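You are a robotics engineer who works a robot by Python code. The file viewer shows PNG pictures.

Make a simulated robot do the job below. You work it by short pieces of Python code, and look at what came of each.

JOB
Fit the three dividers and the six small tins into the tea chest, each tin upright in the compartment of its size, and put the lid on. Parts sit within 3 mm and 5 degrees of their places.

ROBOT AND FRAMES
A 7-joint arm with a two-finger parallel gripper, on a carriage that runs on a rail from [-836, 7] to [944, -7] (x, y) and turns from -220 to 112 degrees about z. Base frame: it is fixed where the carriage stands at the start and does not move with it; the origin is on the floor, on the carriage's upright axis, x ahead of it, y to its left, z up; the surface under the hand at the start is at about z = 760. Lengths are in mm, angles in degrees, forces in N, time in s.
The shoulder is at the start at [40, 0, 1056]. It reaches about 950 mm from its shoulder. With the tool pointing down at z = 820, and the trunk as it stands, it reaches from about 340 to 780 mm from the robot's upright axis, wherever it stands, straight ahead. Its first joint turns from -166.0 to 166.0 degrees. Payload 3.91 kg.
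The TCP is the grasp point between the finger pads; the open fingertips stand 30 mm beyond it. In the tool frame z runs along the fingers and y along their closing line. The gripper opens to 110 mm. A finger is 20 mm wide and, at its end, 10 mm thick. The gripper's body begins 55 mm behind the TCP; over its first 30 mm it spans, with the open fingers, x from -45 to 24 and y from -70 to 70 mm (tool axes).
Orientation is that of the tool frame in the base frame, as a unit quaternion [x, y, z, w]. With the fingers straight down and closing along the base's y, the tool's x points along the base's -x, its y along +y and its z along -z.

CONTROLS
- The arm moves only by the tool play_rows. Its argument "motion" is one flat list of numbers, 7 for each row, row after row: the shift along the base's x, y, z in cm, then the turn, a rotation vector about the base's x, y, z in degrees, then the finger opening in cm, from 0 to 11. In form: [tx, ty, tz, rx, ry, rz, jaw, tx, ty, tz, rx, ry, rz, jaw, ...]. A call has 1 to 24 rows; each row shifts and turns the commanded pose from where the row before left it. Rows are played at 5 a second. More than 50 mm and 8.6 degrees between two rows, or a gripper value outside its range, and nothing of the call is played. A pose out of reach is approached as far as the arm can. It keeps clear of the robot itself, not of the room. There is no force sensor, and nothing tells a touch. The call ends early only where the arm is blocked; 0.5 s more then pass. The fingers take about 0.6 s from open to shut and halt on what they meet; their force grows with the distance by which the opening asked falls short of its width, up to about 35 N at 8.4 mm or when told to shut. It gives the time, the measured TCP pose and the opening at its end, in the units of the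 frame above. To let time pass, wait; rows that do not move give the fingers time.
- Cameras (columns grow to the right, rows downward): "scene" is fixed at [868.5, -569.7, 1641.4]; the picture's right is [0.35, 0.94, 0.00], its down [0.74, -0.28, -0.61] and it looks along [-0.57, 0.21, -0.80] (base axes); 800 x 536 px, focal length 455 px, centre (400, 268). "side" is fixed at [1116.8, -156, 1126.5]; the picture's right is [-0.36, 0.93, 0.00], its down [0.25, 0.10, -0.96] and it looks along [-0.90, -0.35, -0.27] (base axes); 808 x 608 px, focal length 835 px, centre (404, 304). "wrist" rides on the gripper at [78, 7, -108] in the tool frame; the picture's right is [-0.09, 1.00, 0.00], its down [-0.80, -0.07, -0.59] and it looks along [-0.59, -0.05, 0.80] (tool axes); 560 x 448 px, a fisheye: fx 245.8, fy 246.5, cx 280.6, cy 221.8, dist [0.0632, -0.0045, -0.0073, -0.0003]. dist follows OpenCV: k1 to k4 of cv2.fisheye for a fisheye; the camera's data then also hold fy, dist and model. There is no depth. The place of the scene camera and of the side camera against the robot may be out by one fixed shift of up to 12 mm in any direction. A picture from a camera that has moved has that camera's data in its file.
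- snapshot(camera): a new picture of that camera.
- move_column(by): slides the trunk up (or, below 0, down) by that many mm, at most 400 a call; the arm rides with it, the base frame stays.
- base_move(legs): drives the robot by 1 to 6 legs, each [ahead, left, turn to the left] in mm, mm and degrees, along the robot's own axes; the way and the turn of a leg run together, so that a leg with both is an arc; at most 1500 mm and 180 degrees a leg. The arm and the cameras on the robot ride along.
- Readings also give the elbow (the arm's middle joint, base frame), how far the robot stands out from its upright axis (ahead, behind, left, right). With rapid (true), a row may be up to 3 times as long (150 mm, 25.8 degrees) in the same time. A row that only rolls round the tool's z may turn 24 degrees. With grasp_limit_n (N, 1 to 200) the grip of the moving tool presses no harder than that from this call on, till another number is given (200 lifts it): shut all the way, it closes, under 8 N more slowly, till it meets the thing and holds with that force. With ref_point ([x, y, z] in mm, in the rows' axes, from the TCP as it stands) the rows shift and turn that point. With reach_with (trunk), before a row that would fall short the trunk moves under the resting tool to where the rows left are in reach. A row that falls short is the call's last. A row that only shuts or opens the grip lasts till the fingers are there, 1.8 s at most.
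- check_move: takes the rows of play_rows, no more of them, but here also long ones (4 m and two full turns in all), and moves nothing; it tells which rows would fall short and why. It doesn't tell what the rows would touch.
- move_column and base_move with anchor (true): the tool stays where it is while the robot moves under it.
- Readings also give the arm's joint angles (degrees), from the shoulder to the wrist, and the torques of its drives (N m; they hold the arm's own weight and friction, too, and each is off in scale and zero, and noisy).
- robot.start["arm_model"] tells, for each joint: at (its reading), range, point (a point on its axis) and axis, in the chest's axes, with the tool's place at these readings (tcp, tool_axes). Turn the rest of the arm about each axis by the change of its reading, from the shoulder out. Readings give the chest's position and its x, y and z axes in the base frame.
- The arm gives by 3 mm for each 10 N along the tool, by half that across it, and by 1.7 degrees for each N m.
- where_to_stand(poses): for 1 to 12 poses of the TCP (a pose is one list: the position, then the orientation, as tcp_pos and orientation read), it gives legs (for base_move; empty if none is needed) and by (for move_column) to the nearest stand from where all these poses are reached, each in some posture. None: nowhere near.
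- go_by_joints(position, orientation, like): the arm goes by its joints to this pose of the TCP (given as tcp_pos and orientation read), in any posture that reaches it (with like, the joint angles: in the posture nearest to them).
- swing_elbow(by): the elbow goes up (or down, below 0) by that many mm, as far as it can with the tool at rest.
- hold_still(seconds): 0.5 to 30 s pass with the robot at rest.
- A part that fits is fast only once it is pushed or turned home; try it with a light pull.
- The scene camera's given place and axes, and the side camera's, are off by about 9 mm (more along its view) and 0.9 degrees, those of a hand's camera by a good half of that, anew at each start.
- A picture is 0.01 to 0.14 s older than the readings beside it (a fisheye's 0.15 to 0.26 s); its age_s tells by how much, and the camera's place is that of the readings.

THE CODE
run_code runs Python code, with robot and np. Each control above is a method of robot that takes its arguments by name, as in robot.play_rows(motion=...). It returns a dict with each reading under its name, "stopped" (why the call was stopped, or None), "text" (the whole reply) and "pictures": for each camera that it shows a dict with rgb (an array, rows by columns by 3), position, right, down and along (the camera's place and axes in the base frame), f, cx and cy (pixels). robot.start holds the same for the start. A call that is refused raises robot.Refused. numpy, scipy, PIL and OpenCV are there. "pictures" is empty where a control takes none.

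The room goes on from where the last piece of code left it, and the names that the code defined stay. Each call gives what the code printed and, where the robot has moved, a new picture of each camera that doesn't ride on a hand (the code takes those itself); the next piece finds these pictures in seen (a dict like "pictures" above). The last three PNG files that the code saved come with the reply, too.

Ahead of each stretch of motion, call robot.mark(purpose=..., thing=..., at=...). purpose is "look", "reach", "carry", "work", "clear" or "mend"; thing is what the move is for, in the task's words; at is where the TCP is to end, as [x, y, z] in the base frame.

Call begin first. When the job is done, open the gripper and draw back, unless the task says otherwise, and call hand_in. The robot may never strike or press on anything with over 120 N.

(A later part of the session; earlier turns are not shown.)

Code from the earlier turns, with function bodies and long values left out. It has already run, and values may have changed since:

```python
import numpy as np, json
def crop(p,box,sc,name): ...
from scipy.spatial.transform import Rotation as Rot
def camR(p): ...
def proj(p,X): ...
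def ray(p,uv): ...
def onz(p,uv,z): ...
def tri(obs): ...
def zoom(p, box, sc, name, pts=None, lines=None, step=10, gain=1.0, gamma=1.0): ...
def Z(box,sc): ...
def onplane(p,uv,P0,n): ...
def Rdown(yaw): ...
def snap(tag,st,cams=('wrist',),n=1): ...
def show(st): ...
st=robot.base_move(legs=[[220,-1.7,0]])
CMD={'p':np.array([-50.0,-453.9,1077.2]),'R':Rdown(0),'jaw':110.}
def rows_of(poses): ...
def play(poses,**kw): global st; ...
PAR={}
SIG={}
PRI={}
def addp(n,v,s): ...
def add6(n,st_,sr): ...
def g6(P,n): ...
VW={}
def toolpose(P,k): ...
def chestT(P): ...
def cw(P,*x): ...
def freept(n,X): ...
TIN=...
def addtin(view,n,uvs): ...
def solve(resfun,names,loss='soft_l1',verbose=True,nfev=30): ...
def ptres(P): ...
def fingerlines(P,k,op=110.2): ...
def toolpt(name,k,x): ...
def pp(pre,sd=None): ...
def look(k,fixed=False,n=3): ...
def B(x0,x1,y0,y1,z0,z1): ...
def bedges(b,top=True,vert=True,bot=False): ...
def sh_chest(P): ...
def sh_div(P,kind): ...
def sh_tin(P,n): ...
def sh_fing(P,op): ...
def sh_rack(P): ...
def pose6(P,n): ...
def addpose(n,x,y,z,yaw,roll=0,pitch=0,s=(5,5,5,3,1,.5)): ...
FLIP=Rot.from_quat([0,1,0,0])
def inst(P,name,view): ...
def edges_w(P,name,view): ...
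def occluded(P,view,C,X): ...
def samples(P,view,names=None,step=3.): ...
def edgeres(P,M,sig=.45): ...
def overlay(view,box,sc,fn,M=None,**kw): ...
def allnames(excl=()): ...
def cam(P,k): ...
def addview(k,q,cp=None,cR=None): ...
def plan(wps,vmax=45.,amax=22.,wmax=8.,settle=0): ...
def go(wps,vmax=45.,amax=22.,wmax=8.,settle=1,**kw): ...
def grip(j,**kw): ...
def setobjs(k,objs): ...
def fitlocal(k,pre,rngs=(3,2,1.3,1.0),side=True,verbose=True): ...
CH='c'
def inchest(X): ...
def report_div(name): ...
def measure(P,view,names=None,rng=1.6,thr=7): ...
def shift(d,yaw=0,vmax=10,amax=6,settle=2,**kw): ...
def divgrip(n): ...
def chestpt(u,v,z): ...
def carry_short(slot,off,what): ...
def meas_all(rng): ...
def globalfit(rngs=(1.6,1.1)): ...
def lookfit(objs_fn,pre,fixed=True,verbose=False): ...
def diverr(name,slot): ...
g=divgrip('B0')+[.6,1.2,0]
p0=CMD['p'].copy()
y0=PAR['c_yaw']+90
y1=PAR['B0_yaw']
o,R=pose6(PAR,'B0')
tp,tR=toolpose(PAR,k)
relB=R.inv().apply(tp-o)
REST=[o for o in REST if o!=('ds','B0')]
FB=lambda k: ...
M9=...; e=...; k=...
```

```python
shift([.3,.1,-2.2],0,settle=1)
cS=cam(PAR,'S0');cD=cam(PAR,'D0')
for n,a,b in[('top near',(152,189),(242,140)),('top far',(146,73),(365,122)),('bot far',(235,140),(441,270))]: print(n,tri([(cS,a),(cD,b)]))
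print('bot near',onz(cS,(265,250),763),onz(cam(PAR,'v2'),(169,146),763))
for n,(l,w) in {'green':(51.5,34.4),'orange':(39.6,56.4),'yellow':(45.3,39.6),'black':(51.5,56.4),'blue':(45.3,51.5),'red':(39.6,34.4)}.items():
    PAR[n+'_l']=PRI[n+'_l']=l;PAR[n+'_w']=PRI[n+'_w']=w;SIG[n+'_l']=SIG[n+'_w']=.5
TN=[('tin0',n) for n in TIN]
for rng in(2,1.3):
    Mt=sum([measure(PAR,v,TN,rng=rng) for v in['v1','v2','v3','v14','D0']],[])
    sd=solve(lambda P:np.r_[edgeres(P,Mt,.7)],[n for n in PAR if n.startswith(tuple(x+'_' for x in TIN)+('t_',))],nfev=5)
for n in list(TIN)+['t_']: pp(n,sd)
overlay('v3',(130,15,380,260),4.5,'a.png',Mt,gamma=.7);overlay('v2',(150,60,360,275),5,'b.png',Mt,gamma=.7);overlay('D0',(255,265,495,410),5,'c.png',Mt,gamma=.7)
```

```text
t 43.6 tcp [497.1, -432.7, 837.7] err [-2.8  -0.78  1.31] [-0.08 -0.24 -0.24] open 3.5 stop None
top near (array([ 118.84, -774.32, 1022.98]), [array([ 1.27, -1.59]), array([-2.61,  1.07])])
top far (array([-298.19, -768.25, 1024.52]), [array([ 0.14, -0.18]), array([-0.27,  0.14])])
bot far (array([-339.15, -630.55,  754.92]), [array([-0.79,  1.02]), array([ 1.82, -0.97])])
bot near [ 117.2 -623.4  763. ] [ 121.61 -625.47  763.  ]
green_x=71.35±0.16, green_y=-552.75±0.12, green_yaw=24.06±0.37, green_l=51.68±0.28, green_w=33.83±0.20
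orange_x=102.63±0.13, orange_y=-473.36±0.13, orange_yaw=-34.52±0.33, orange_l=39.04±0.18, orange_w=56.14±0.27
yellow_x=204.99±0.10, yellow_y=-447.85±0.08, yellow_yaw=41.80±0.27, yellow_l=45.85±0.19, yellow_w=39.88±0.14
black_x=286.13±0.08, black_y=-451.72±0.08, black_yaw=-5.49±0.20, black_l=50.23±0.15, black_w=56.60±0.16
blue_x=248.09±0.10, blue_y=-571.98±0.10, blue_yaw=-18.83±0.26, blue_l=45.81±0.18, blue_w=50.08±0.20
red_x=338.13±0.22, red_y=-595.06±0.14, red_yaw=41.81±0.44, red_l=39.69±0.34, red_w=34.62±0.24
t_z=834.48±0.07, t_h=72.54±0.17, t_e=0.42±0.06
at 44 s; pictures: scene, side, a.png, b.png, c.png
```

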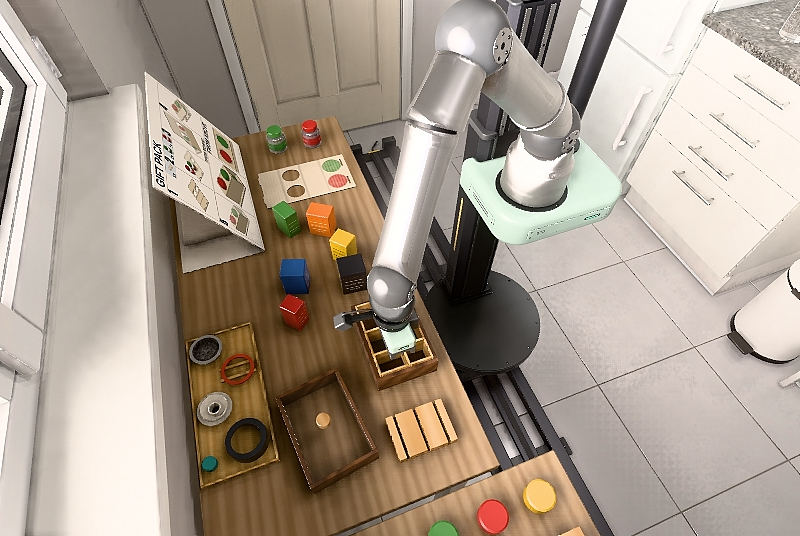

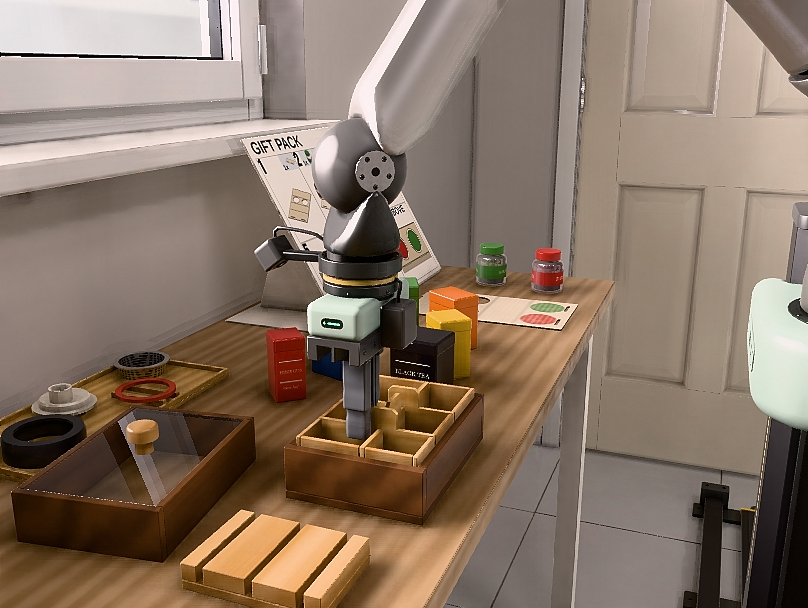

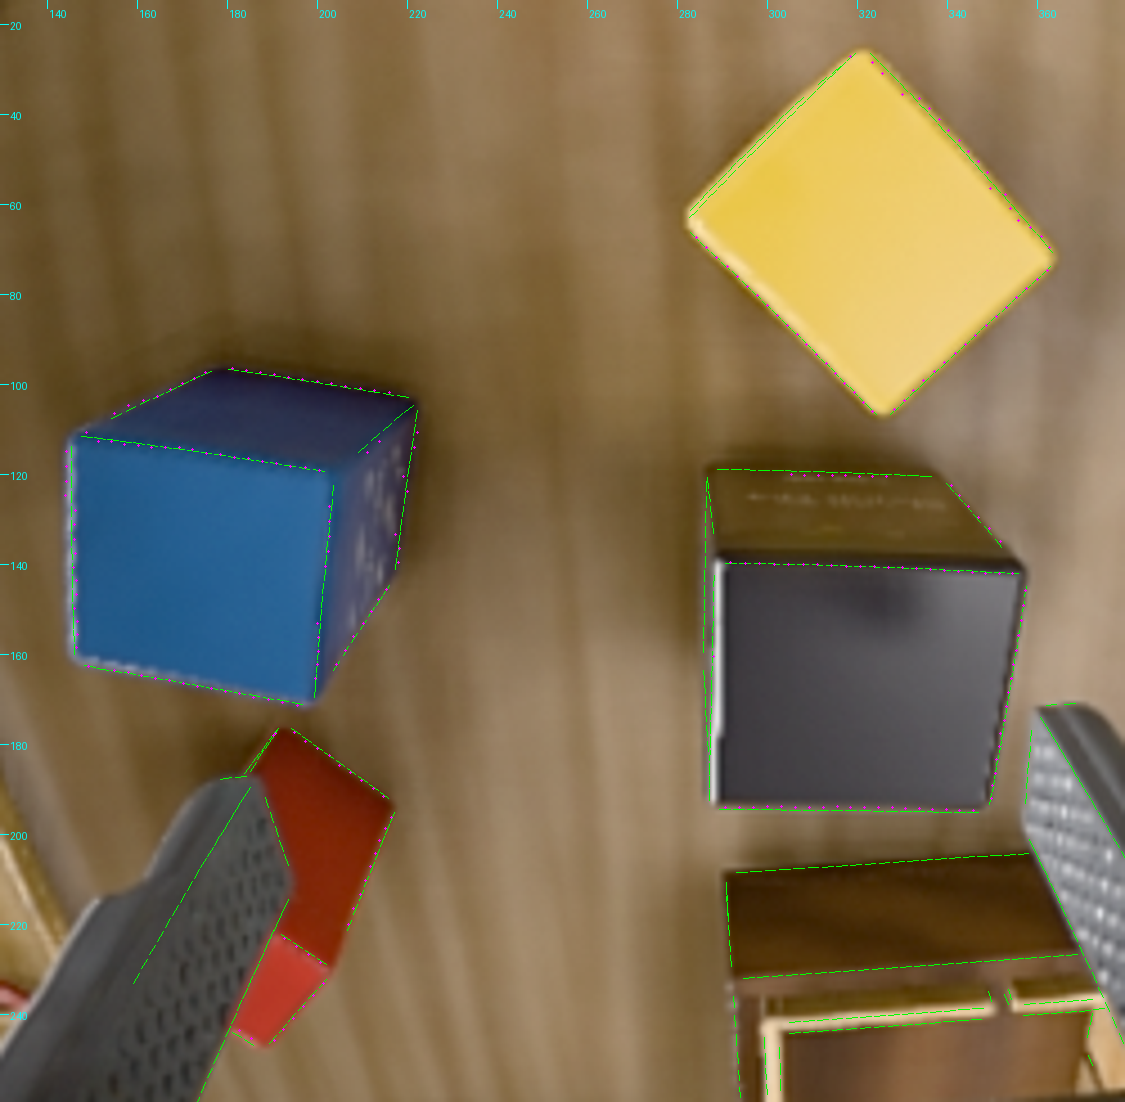

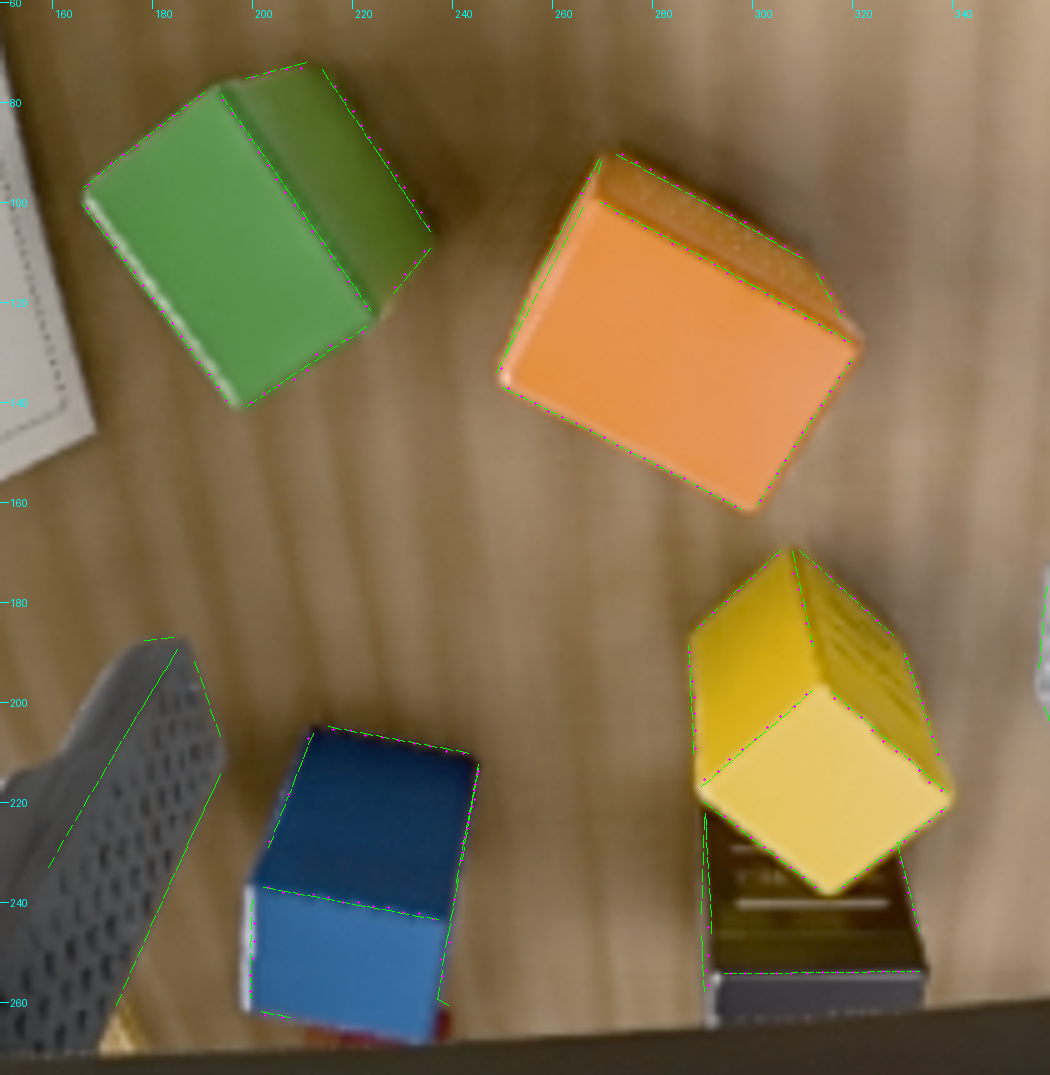

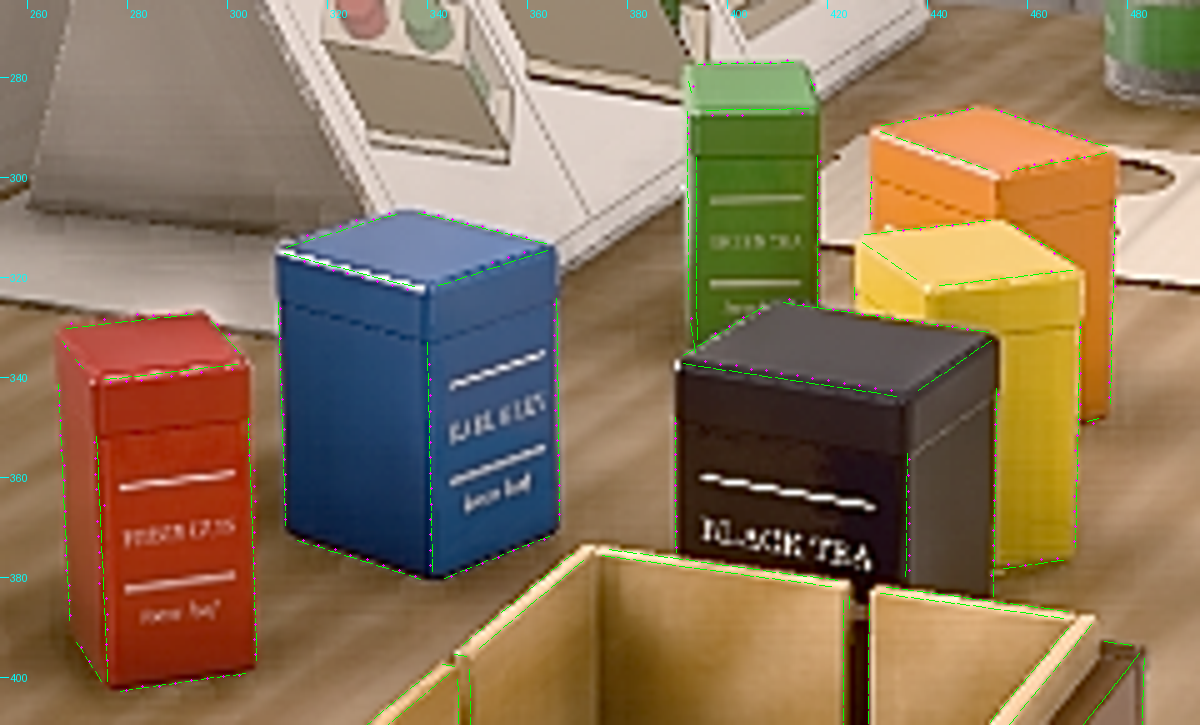

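```python
o=chestpt(PAR['c_s2'],0,0)
addpose('B1',o[0],o[1],PAR['c_zf']+PAR['d_h'],PAR['c_yaw']+90,s=(1,1,1,.5,1,.3))
REST=REST+[('ds','B1')]
UC={'far':(-PAR['c_a']+PAR['c_t']+PAR['c_s1']-2)/2,'mid':(PAR['c_s1']+PAR['c_s2'])/2,'near':(PAR['c_a']-PAR['c_t']+PAR['c_s2']+2)/2}
VC={'wide':(-PAR['c_b']+PAR['c_t']+PAR['c_sv']-2)/2,'narrow':(PAR['c_b']-PAR['c_t']+PAR['c_sv']+2)/2}
print(UC,VC)
# name: compartment, hand yaw at pick minus tin yaw, hand yaw at place, gripped size, grip shift along hand x, depth
TP={'blue':('mid','wide',90,90,46,0,18),'black':('far','wide',90,0,52,0,18),'green':('near','wide',-90,0,52,0,18),'orange':('far','narrow',0,-90,57,-6,18),'red':('near','narrow',-180,-90,35,-6,18),'yellow':('mid','narrow',-90,-90,46,0,8)}
def rz(a): return Rot.from_euler('z',a,degrees=True)
def cyaw(): return (CMD['R']*FLIP).as_euler('xyz',degrees=True)[2]
def arc(p0,p1,ztop,y0,y1,rise,drop,j=None,n=5):
    """up by `rise`, over at ztop while turning, and down by `drop`"""
    a=np.array([p0[0],p0[1],p0[2]+rise]);b=np.array([p1[0],p1[1],p1[2]+drop]);w=[(a,None,None)]
    for t in np.linspace(0,1,n+2)[1:-1]:
        s=(1-np.cos(np.pi*t))/2; zl=a[2]+(b[2]-a[2])*s; z=zl+max(0,ztop-zl)*np.sin(np.pi*t)**.5
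        q=a+(b-a)*s;q[2]=z; w.append((q,Rdown(y0+(y1-y0)*s),j if t>.3 else None))
    return w+[(b,Rdown(y1),j),(np.array(p1,float),None,None)]
def reach_tin(n,rise,bias=(0,0,0)):
    cu,cv,dy,yp,size,sh,dep=TP[n]; psi=PAR[n+'_yaw']+dy
    g=np.array([PAR[n+'_x'],PAR[n+'_y'],PAR['t_z']-dep+30])+rz(psi).apply([sh,0,0])+bias
    robot.mark(purpose='reach',thing=n+' tin',at=[float(x) for x in g])
    go(arc(CMD['p'],g,900,cyaw(),psi,rise,dep+14,size+16),vmax=38,amax=12,wmax=8.3,settle=2)
    print(st['joint angles'])
    k,M=lookfit(lambda k:REST,[n+'_x',n+'_y'] if False else [],fixed=True)
    return k,M
def tinrel(n,k):
    tp,tR=toolpose(PAR,k);H=tR*FLIP
    d=H.inv().apply(np.array([PAR[n+'_x'],PAR[n+'_y'],PAR['t_z']])-tp); ya=(H.inv()*rz(PAR[n+'_yaw'])).as_euler('xyz',degrees=True)
    print('tin in hand frame',d,ya,'pose-cmd',tp-CMD['p']); return d,ya
robot.mark(purpose='clear',thing='second short divider',at=[float(CMD['p'][0]),float(CMD['p'][1]),880.])
grip(24)
k,M9=reach_tin('blue',40); d,ya=tinrel('blue',k)
overlay(k,(120,60,420,270),3.7,'a.png',M9,gamma=.8)
zoom(VW['D'+k],(275,340,495,530),5,'b.png')
```

```text
{'far': np.float64(-47.3098904307353), 'mid': np.float64(11.00209676881422), 'near': np.float64(58.31198719954952)} {'wide': np.float64(-23.552653937609005), 'narrow': np.float64(29.496807729591044)}
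t 44.2 tcp [497.5, -432.2, 835.6] err [-2.4  -0.28 -0.79] [ 0.    0.   -0.08] open 24.1 stop None
t 47.4 tcp [245.8, -571.6, 846.6] err [-2.29  0.38  0.12] [0.   0.   0.02] open 62.1 stop None
[99.7, 46.7, 11.8, 91.7, -12.6, 42.9, -153.3]
tin in hand frame [  0.97  -1.19 -12.64] [ -0.02  -0.02 -89.94] pose-cmd [-1.43 -0.54  0.64]
at 47 s; pictures: scene, side, a.png, b.png
```

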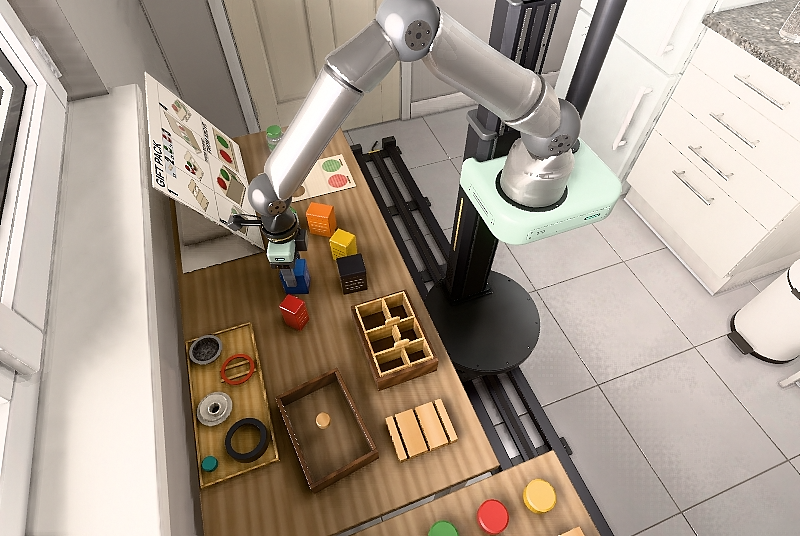

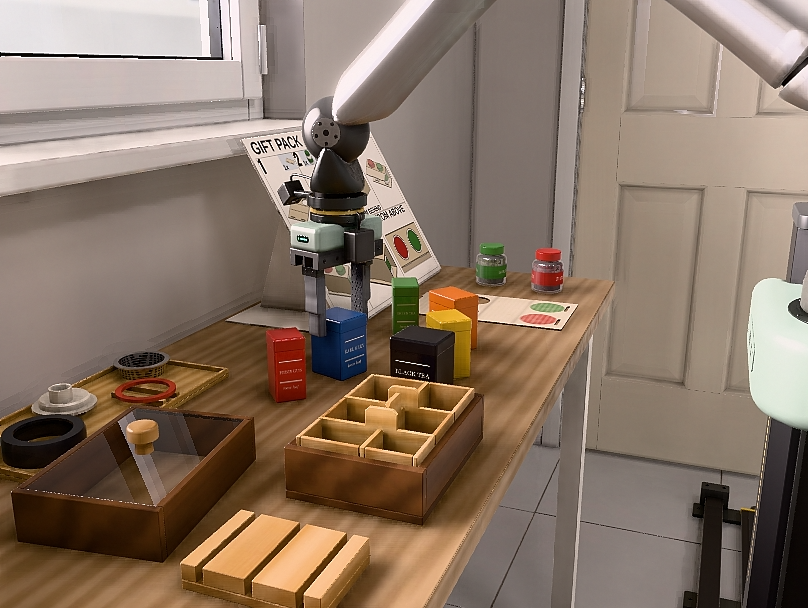

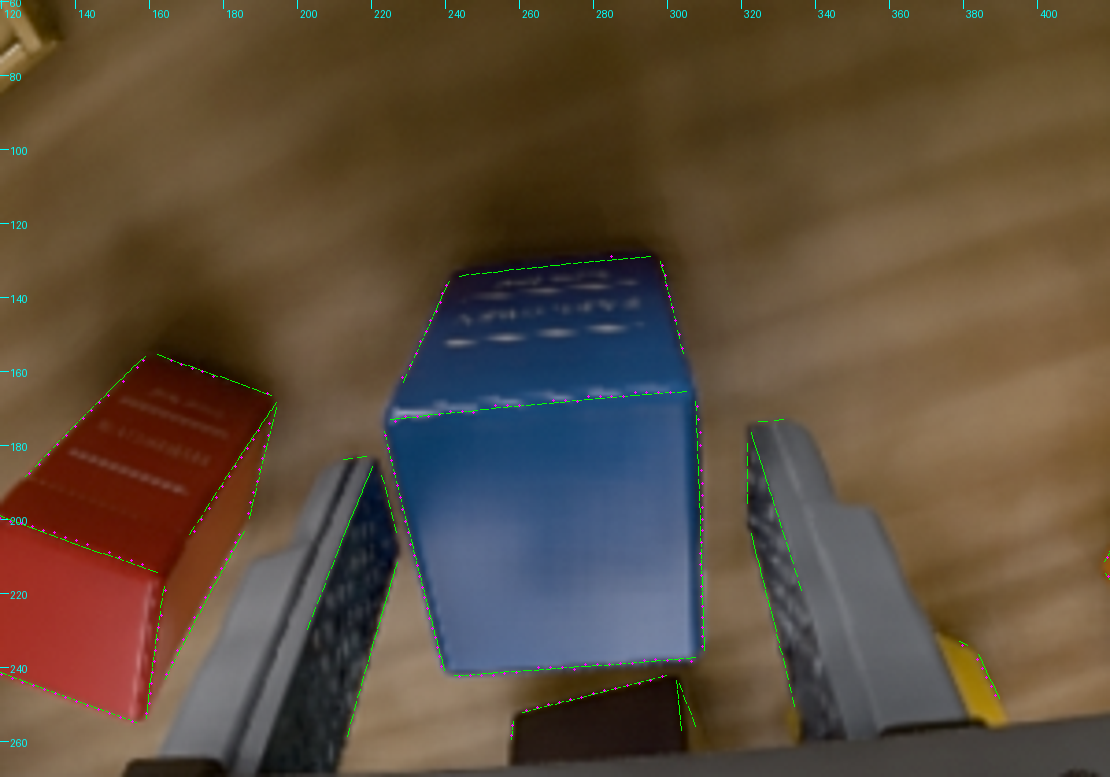

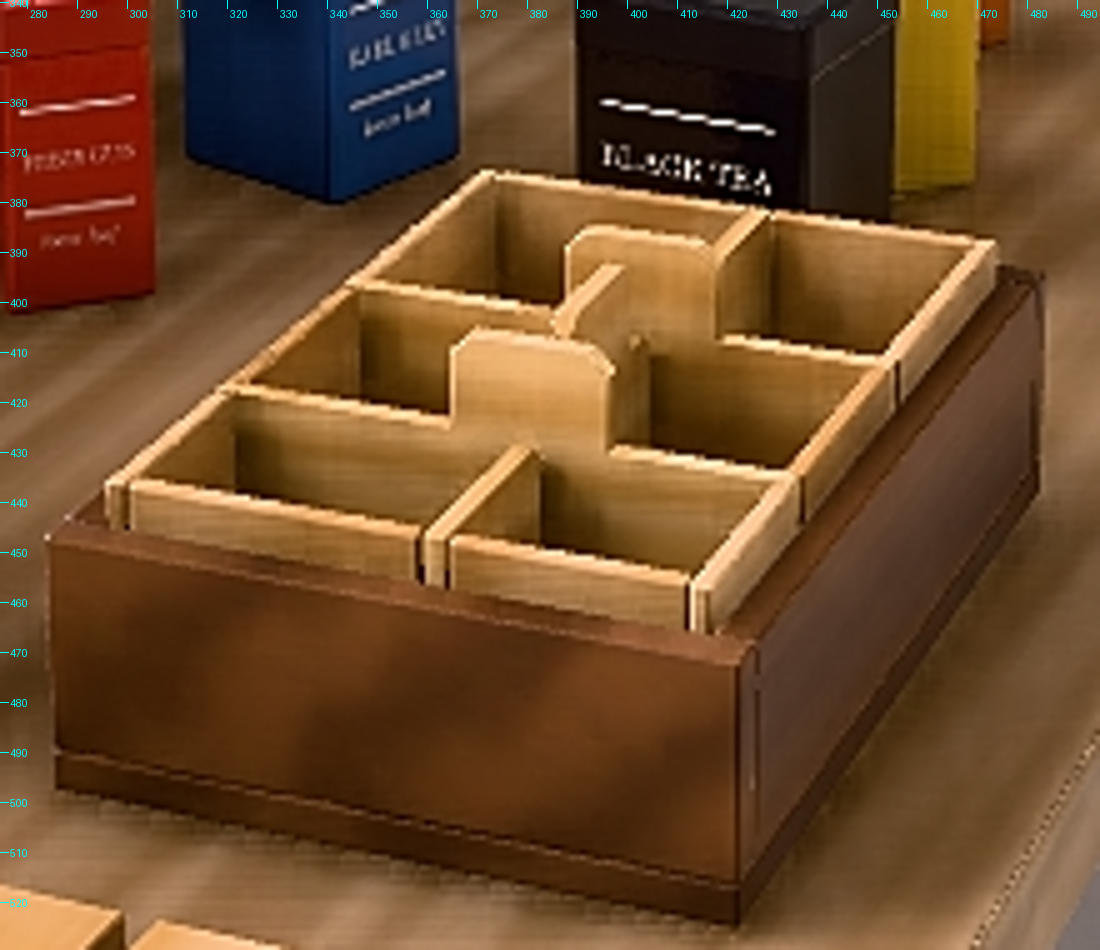

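```python
def carry_tin(n,d,zhover=841.,bias=(0,0,0),force=20):
    global REST
    cu,cv,dy,yp,size,sh,dep=TP[n]
    grip(0,grasp_limit_n=force)
    psi=PAR[CH+'_yaw']+yp+.15
    tgt=chestpt(UC[cu],VC[cv],0)-rz(psi).apply([d[0],0,0])+bias; tgt[2]=zhover+PAR['t_h']-d[2]
    robot.mark(purpose='carry',thing=n+' tin',at=[float(tgt[0]),float(tgt[1]),float(PAR['c_zf']+PAR['t_h']-d[2])])
    go(arc(CMD['p'],tgt,CMD['p'][2]+102,cyaw(),psi,80,9),vmax=36,amax=12,wmax=8.3,settle=2)
    addpose(n+'H',d[0],-.1,d[2],-dy-.2,s=(.8,.25,.8,.3,.3,.5))
    REST=[o for o in REST if o!=('tin0',n)]
    return check_tin(n)
def check_tin(n):
    k,M=lookfit(lambda k:REST+[(n,n+'H',k)],[n+'H_'])
    cu,cv=TP[n][:2]; _,(o,R)=inst(PAR,(n,n+'H',k),None)
    top=inchest(o)-[UC[cu],VC[cv],0]; bot=inchest(o+R.apply([0,0,-PAR['t_h']]))-[UC[cu],VC[cv],0]
    ya=(rz(-PAR[CH+'_yaw'])*R).as_euler('xyz',degrees=True); ye=(ya[2]+45)%90-45
    print(k,'top',top,'bottom',bot,'tilt',ya[:2],'yaw err',round(ye,2),'pose-cmd',toolpose(PAR,k)[0]-CMD['p']);pp(n+'H_')
    return k,M,bot,ye
k,M9,bot,ye=carry_tin('blue',d)
overlay(k,(140,60,420,270),4,'a.png',M9,gamma=.8);overlay('D'+k,(275,280,495,480),5,'b.png',M9)
```

```text
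t 48.6 tcp [246.0, -571.6, 846.6] err [-2.09  0.38  0.12] [0.   0.   0.02] open 46.6 stop None
t 51.5 tcp [470.2, -444.6, 925.6] err [-2.56 -0.62 -0.58] [ 0.    0.16 -0.29] open 46.6 stop None
v26 top [ -0.76  -1.4  914.7 ] bottom [ -0.96  -1.9  842.15] tilt [-0.4   0.16] yaw err -0.16 pose-cmd [-0.35 -0.4  -0.15]
blueH_x=-0.07, blueH_y=0.32, blueH_z=-11.34, blueH_yaw=-90.20, blueH_roll=-0.60, blueH_pitch=-0.29
at 52 s; pictures: scene, side, a.png, b.png
```

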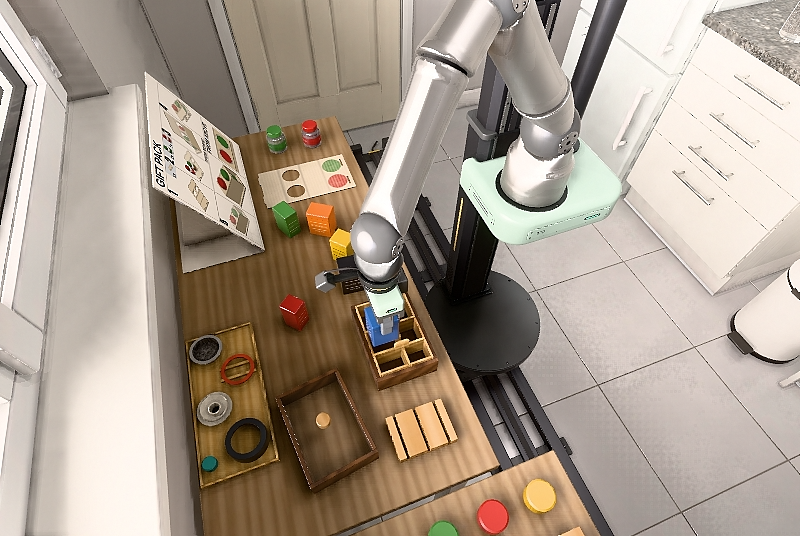

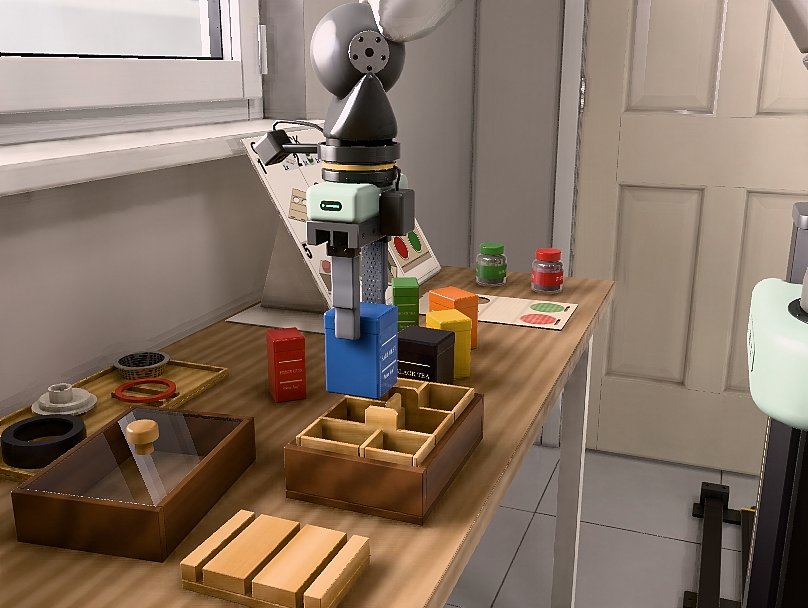

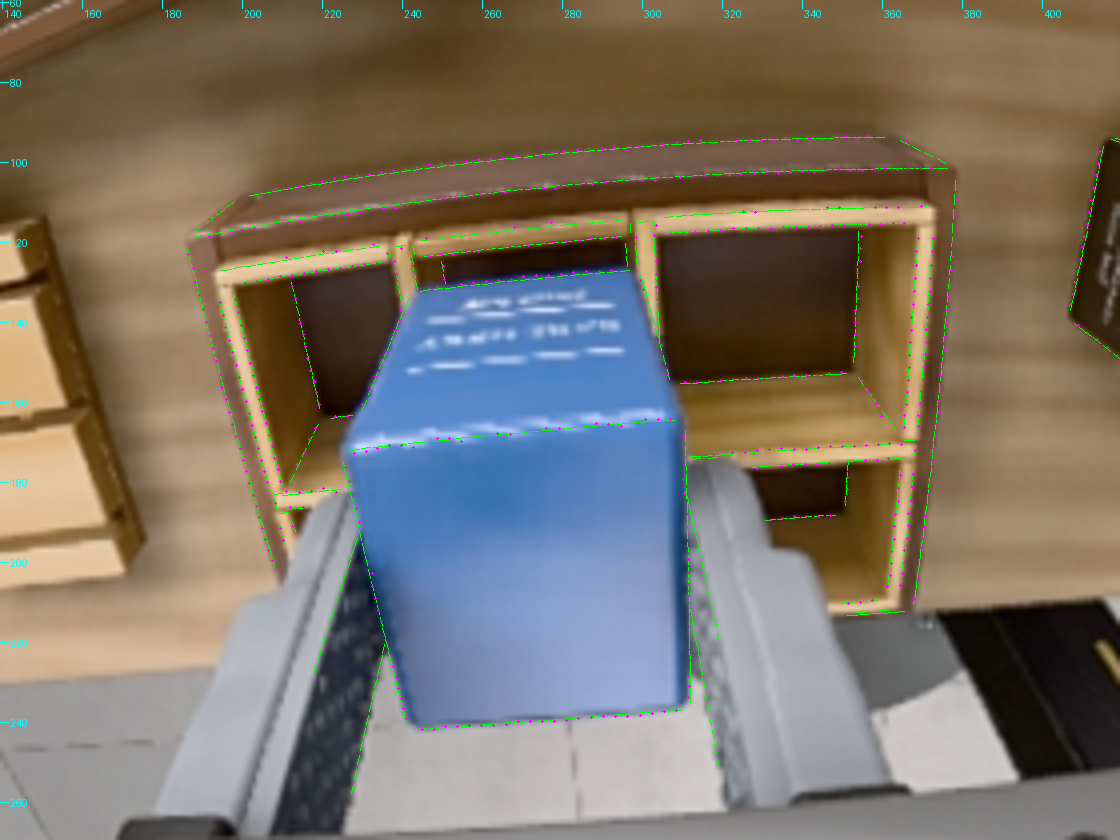

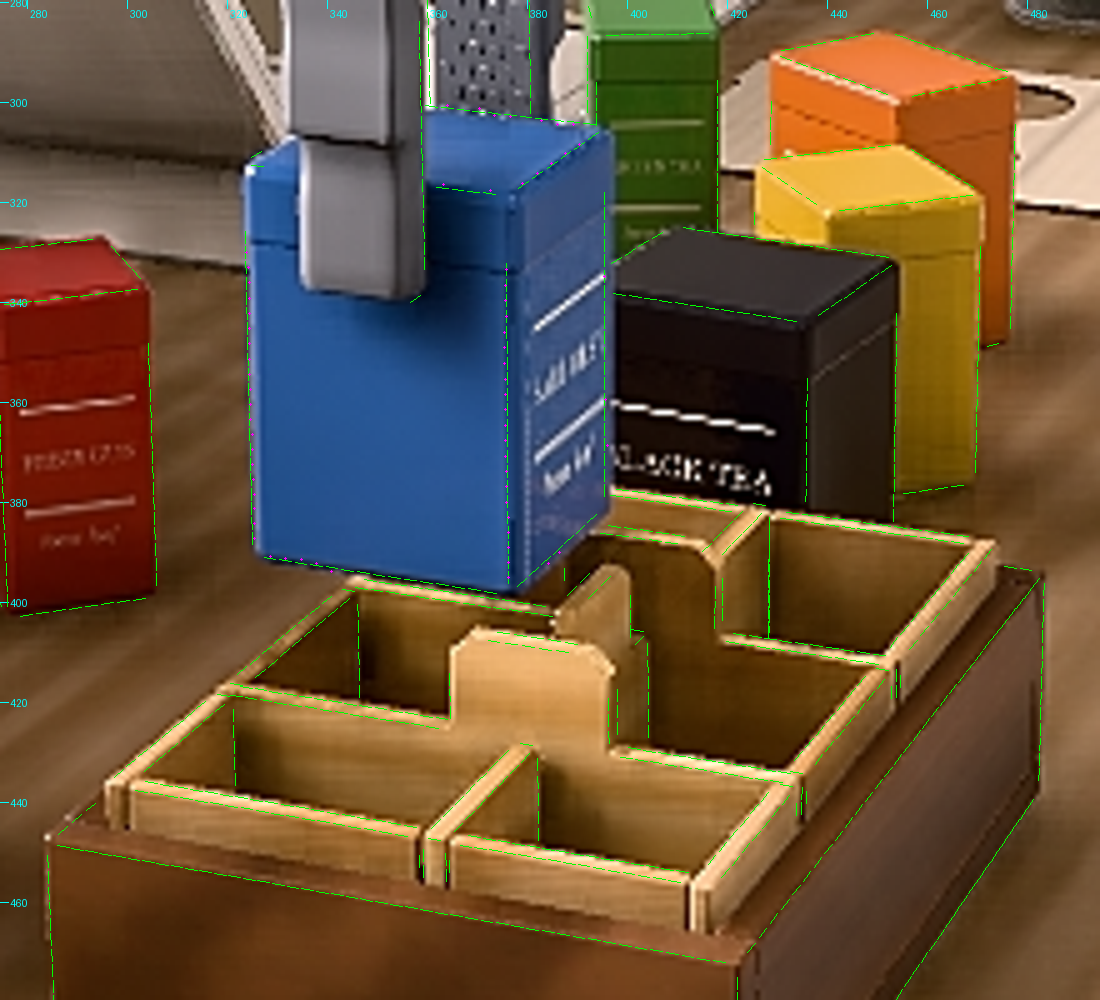

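```python
addp('t_r',1.5,.6)
def istin(name): return name[0]=='tin0' or name[0] in TIN
def sh_tin(P,n):
    l,w,h=P[n+'_l']/2,P[n+'_w']/2,P['t_h']; e=P['t_e']; s=.35*P['t_r']+.1
    return [B(-l+s,l-s,-w+s,w-s,-11,-s),B(-l+e+s,l-e-s,-w+e+s,w-e-s,-h+s,-10)],[]
_edges_w0=edges_w
def edges_w(P,name,view):
    if not istin(name): return _edges_w0(P,name,view)
    n=name[1] if name[0]=='tin0' else name[0]
    _,(o,R)=inst(P,name,view); Mx=R.as_matrix(); C=(CAMPOS[view]-o)@Mx
    l,w,h,e,r=P[n+'_l']/2,P[n+'_w']/2,P['t_h'],P['t_e'],P['t_r']; L=[]
    for s in(-1,1):
        for zz,sz,ee in((0,1,0),(-h,-1,e)):
            L.append(((s*(l-ee),-w+2,zz),(s*(l-ee),w-2,zz),(s,0,0),(0,0,sz))); L.append(((-l+2,s*(w-ee),zz),(l-2,s*(w-ee),zz),(0,s,0),(0,0,sz)))
        for s2 in(-1,1):
            L.append(((s*(l-e),s2*(w-e),-h+2),(s*(l-e),s2*(w-e),-13),(s,0,0),(0,s2,0))); L.append(((s*l,s2*w,-10.5),(s*l,s2*w,-1),(s,0,0),(0,s2,0)))
    L=np.array(L,float);a,b,n1,n2=L[:,0],L[:,1],L[:,2],L[:,3]; a=a-r*(n1+n2);b=b-r*(n1+n2)
    m=np.cross(b-a,(a+b)/2-C);m/=np.linalg.norm(m,axis=1)[:,None];m*=np.sign((m*(n1+n2)).sum(1))[:,None]
    E=np.stack([a+r*m,b+r*m],1)
    if SILH[0]:
        sil=((m*n1).sum(1)>0)&((m*n2).sum(1)>0); E[~sil,1]=E[~sil,0]
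    return E@Mx.T+o
CAMPOS={};SILH=[False]
_samples0=samples
def samples(P,view,names=None,step=3.):
    CAMPOS[view]=cam(P,view)['position'];SILH[0]=True
    try: return _samples0(P,view,names,step)
    finally: SILH[0]=False
def edgeres(P,M,sig=.45):
    cs={};Es={};r=[]
    for m in M:
        v=m['view']
        if v not in cs: cs[v]=cam(P,v)
        key=(m['name'],v if istin(m['name']) else None)
        if key not in Es: Es[key]=edges_w(P,m['name'],v)
        E=Es[key]; X=E[m['idx'],0]*(1-m['ts'])+E[m['idx'],1]*m['ts']
        r.append(((proj(cs[v],X)-m['uv'])*m['N']).sum(1)*m['w']/sig)
    return np.concatenate(r)
for n,(l,w) in {'green':(53,36),'orange':(41,58),'yellow':(47,41),'black':(53,58),'blue':(47,53),'red':(41,36)}.items():
    PAR[n+'_l']=PRI[n+'_l']=l;PAR[n+'_w']=PRI[n+'_w']=w;SIG[n+'_l']=SIG[n+'_w']=.7
PAR['blueH_x']=PRI['blueH_x']=.7;PAR['blueH_z']=PRI['blueH_z']=-12.3
for rng in(2,1.3):
    Mt=sum([measure(PAR,v,TN,rng=rng) for v in['v1','v2','v3','v14','v25','D0']],[])+sum([measure(PAR,v,[('blue','blueH','v26')],rng=rng) for v in['v26','Dv26']],[])
    sd=solve(lambda P:np.r_[edgeres(P,Mt,.7)],[n for n in PAR if n.startswith(tuple(x+'_' for x in TIN)+('t_','blueH_'))],nfev=6)
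print((edgeres(PAR,Mt)*.45).std())
for n in list(TIN)+['t_','blueH_']: pp(n,sd)
def tinerr(n,k):
    cu,cv=TP[n][:2]; _,(o,R)=inst(PAR,(n,n+'H',k),None)
    top=inchest(o)-[UC[cu],VC[cv],0]; bot=inchest(o+R.apply([0,0,-PAR['t_h']]))-[UC[cu],VC[cv],0]
    ya=(rz(-PAR[CH+'_yaw'])*R).as_euler('xyz',degrees=True); ye=(ya[2]+45)%90-45
    print(k,'top',top,'bottom',bot,'tilt',ya[:2],'yaw err',round(ye,2)); return bot,ye
bot,ye=tinerr('blue','v26');report_div(('ds','A1'));report_div(('ds','B1'))
overlay('v26',(200,100,340,260),7,'a.png',Mt,gamma=.8);overlay('Dv26',(310,290,420,440),7,'b.png',Mt)
```

```text
0.374960465242354
green_x=71.35±0.13, green_y=-552.47±0.10, green_yaw=23.14±0.42, green_l=52.40±0.24, green_w=35.17±0.26
orange_x=102.52±0.10, orange_y=-473.15±0.10, orange_yaw=-34.46±0.37, orange_l=40.41±0.24, orange_w=56.91±0.22
yellow_x=204.78±0.11, yellow_y=-447.45±0.08, yellow_yaw=41.19±0.36, yellow_l=46.60±0.21, yellow_w=40.67±0.21
black_x=286.02±0.11, black_y=-451.47±0.08, black_yaw=-5.34±0.27, black_l=51.62±0.26, black_w=57.03±0.18
blue_x=248.04±0.06, blue_y=-572.42±0.08, blue_yaw=-19.34±0.22, blue_l=46.52±0.12, blue_w=52.38±0.19, blueH_x=0.43±0.16, blueH_y=0.07±0.09, blueH_z=-11.61±0.16, blueH_yaw=-90.22±0.20, blueH_roll=-0.34±0.19, blueH_pitch=0.09±0.24
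red_x=338.13±0.18, red_y=-595.19±0.10, red_yaw=42.28±0.50, red_l=40.88±0.33, red_w=34.87±0.24
t_z=835.15±0.12, t_h=74.03±0.21, t_e=0.45±0.05, t_r=2.25±0.25
blueH_x=0.43±0.16, blueH_y=0.07±0.09, blueH_z=-11.61±0.16, blueH_yaw=-90.22±0.20, blueH_roll=-0.34±0.19, blueH_pitch=0.09±0.24
v26 top [ -0.5   -0.9  914.42] bottom [ -1.19  -1.07 840.4 ] tilt [-0.13  0.53] yaw err -0.18
z 0 [array([-15.59, -54.16, 818.56]), array([-15.7 ,  -0.07, 818.54]), array([-15.81,  54.02, 818.52])]
z -47.074356813667464 [array([-15.79, -54.17, 771.49]), array([-15.9 ,  -0.08, 771.47]), array([-16.01,  54.01, 771.45])]
euler [ 0.25  0.02 90.12]
z 0 [array([ 37.38, -54.09, 818.08]), array([ 37.38,  -0.  , 818.08]), array([ 37.38,  54.09, 818.08])]
z -47.074356813667464 [array([ 37.38, -54.09, 771.  ]), array([ 37.38,  -0.  , 771.  ]), array([ 37.38,  54.09, 771.  ])]
euler [ 0.  0. 90.]
at 52 s; pictures: a.png, b.png
```

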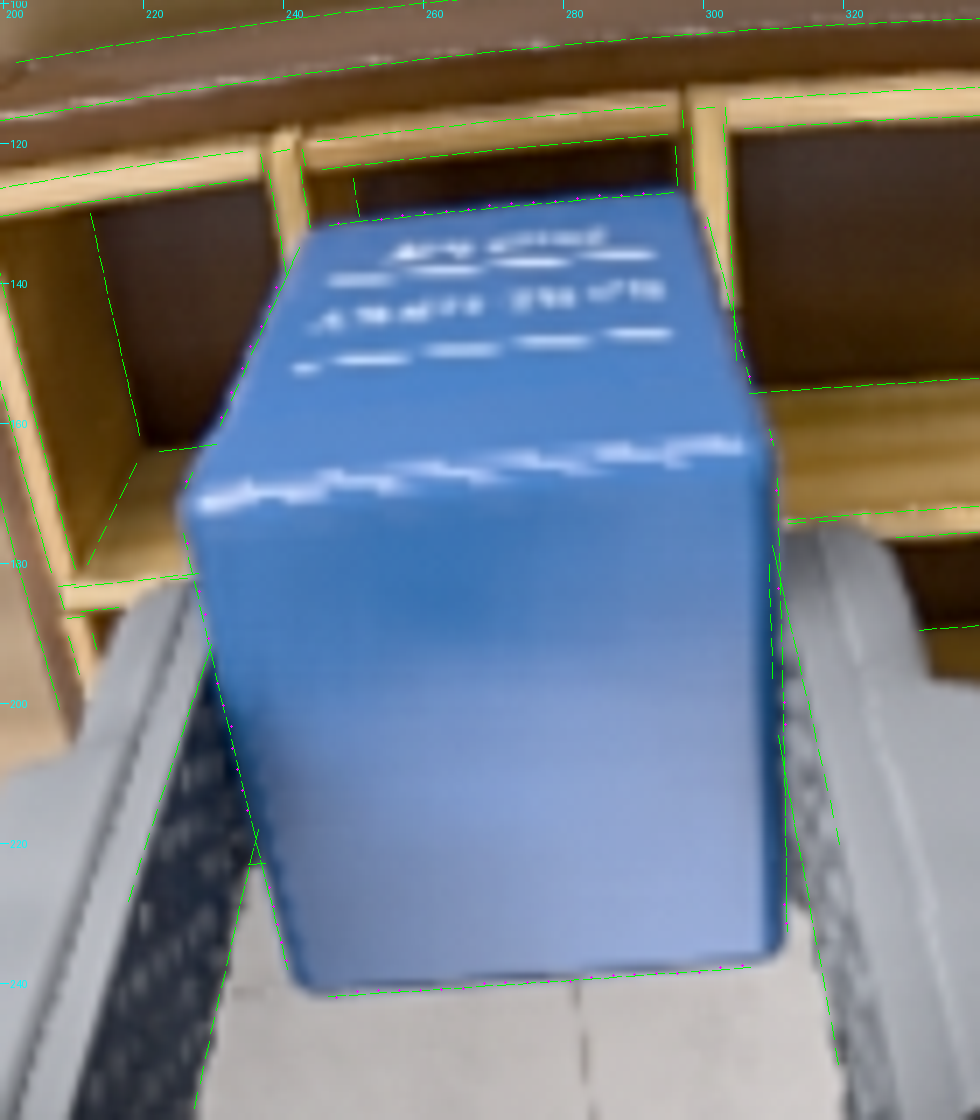

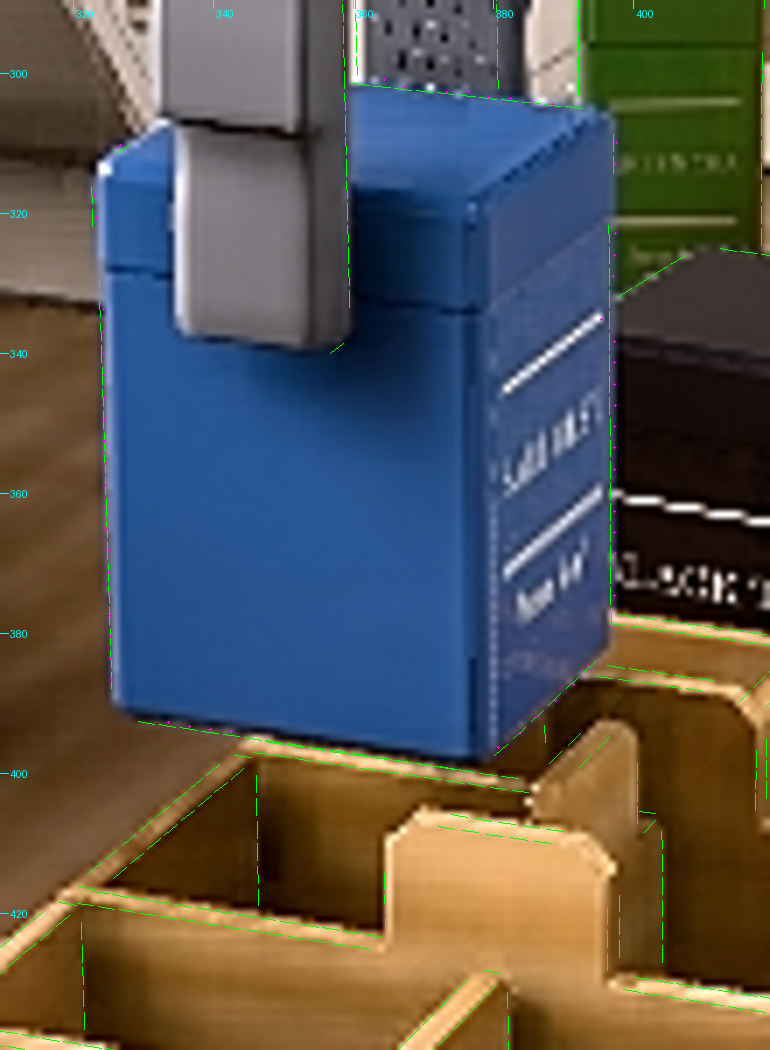

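```python
def lower_tin(n,bot,ye,zpick,stop_above=0.):
    """correct above the tabs, enter, then go to the floor; returns False if a check fails"""
    c=rz(PAR[CH+'_yaw'])
    z_end=zpick+(PAR['c_zf']-PAR['z0'])+.2+stop_above
    p=CMD['p']+c.apply([-bot[0],-bot[1],0]); R=rz(-ye*.7)*CMD['R']
    z1=CMD['p'][2]-(bot[2]-821)
    go([(p+[0,0,-2],R,None),(np.r_[p[:2],z1],None,None)],vmax=9,amax=3,settle=1)
    k,M,bot,ye=check_tin(n)
    if np.abs(bot[:2]).max()>1.6 or bot[2]>823: return False,k,M
    p=CMD['p']+c.apply([-bot[0]*.8,-bot[1]*.8,0])
    go([(p+[0,0,-1],None,None),(p+[0,0,-9],None,None)],vmax=5,amax=2,settle=1)
    k,M,bot,ye=check_tin(n)
    if bot[2]>814.5: return False,k,M
    p=CMD['p']+c.apply([-bot[0]*.5,-bot[1]*.5,0])
    go([(np.r_[p[:2],z_end],None,None)],vmax=14,amax=5,settle=1)
    k,M,bot,ye=check_tin(n); print(st['joint torques'])
    return True,k,M
for a,s in zip(['x','y','z','yaw','roll','pitch'],[.4,.2,.4,.3,.3,.3]): PRI['blueH_'+a]=PAR['blueH_'+a];SIG['blueH_'+a]=s
ok,k,M9=lower_tin('blue',np.array([-.8,-1.0,bot[2]]),ye,PAR['t_z']-.67+12)
print(ok)
overlay(k,(120,60,420,270),3.7,'a.png',M9,gamma=.8);overlay('D'+k,(275,320,495,530),5,'b.png',M9)
```

```text
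t 52.8 tcp [472.2, -444.2, 906.5] err [-1.37 -1.22 -0.29] [ 0.    0.16 -0.42] open 46.6 stop None
v27 top [  0.41   0.01 896.73] bottom [ -0.05  -0.58 822.7 ] tilt [-0.46  0.36] yaw err -0.16 pose-cmd [-0.21 -0.73  1.52]
blueH_x=0.66, blueH_y=0.10, blueH_z=-11.58, blueH_yaw=-90.27, blueH_roll=-0.67, blueH_pitch=-0.10
t 54.1 tcp [472.3, -443.4, 897.6] err [-1.31 -0.88 -0.19] [ 0.    0.16 -0.42] open 46.6 stop None
v28 top [  0.47   0.33 887.01] bottom [ -0.17   0.05 812.98] tilt [-0.22  0.5 ] yaw err -0.05 pose-cmd [-0.2  -0.51  0.81]
blueH_x=0.30, blueH_y=0.07, blueH_z=-11.60, blueH_yaw=-90.14, blueH_roll=-0.47, blueH_pitch=-0.00
t 55.4 tcp [472.4, -442.2, 855.9] err [-1.3   0.34  0.77] [ 0.    0.16 -0.42] open 46.6 stop None
v29 top [  0.45   0.04 845.46] bottom [  0.08  -0.26 771.43] tilt [-0.23  0.29] yaw err 0.06 pose-cmd [-0.33 -0.56  2.21]
blueH_x=0.11, blueH_y=0.06, blueH_z=-11.88, blueH_yaw=-90.01, blueH_roll=-0.38, blueH_pitch=-0.16
[-0.21, -23.9, 2.42, -3.43, -0.19, -0.19, 0.07]
True
at 55 s; pictures: scene, side, a.png, b.png
```

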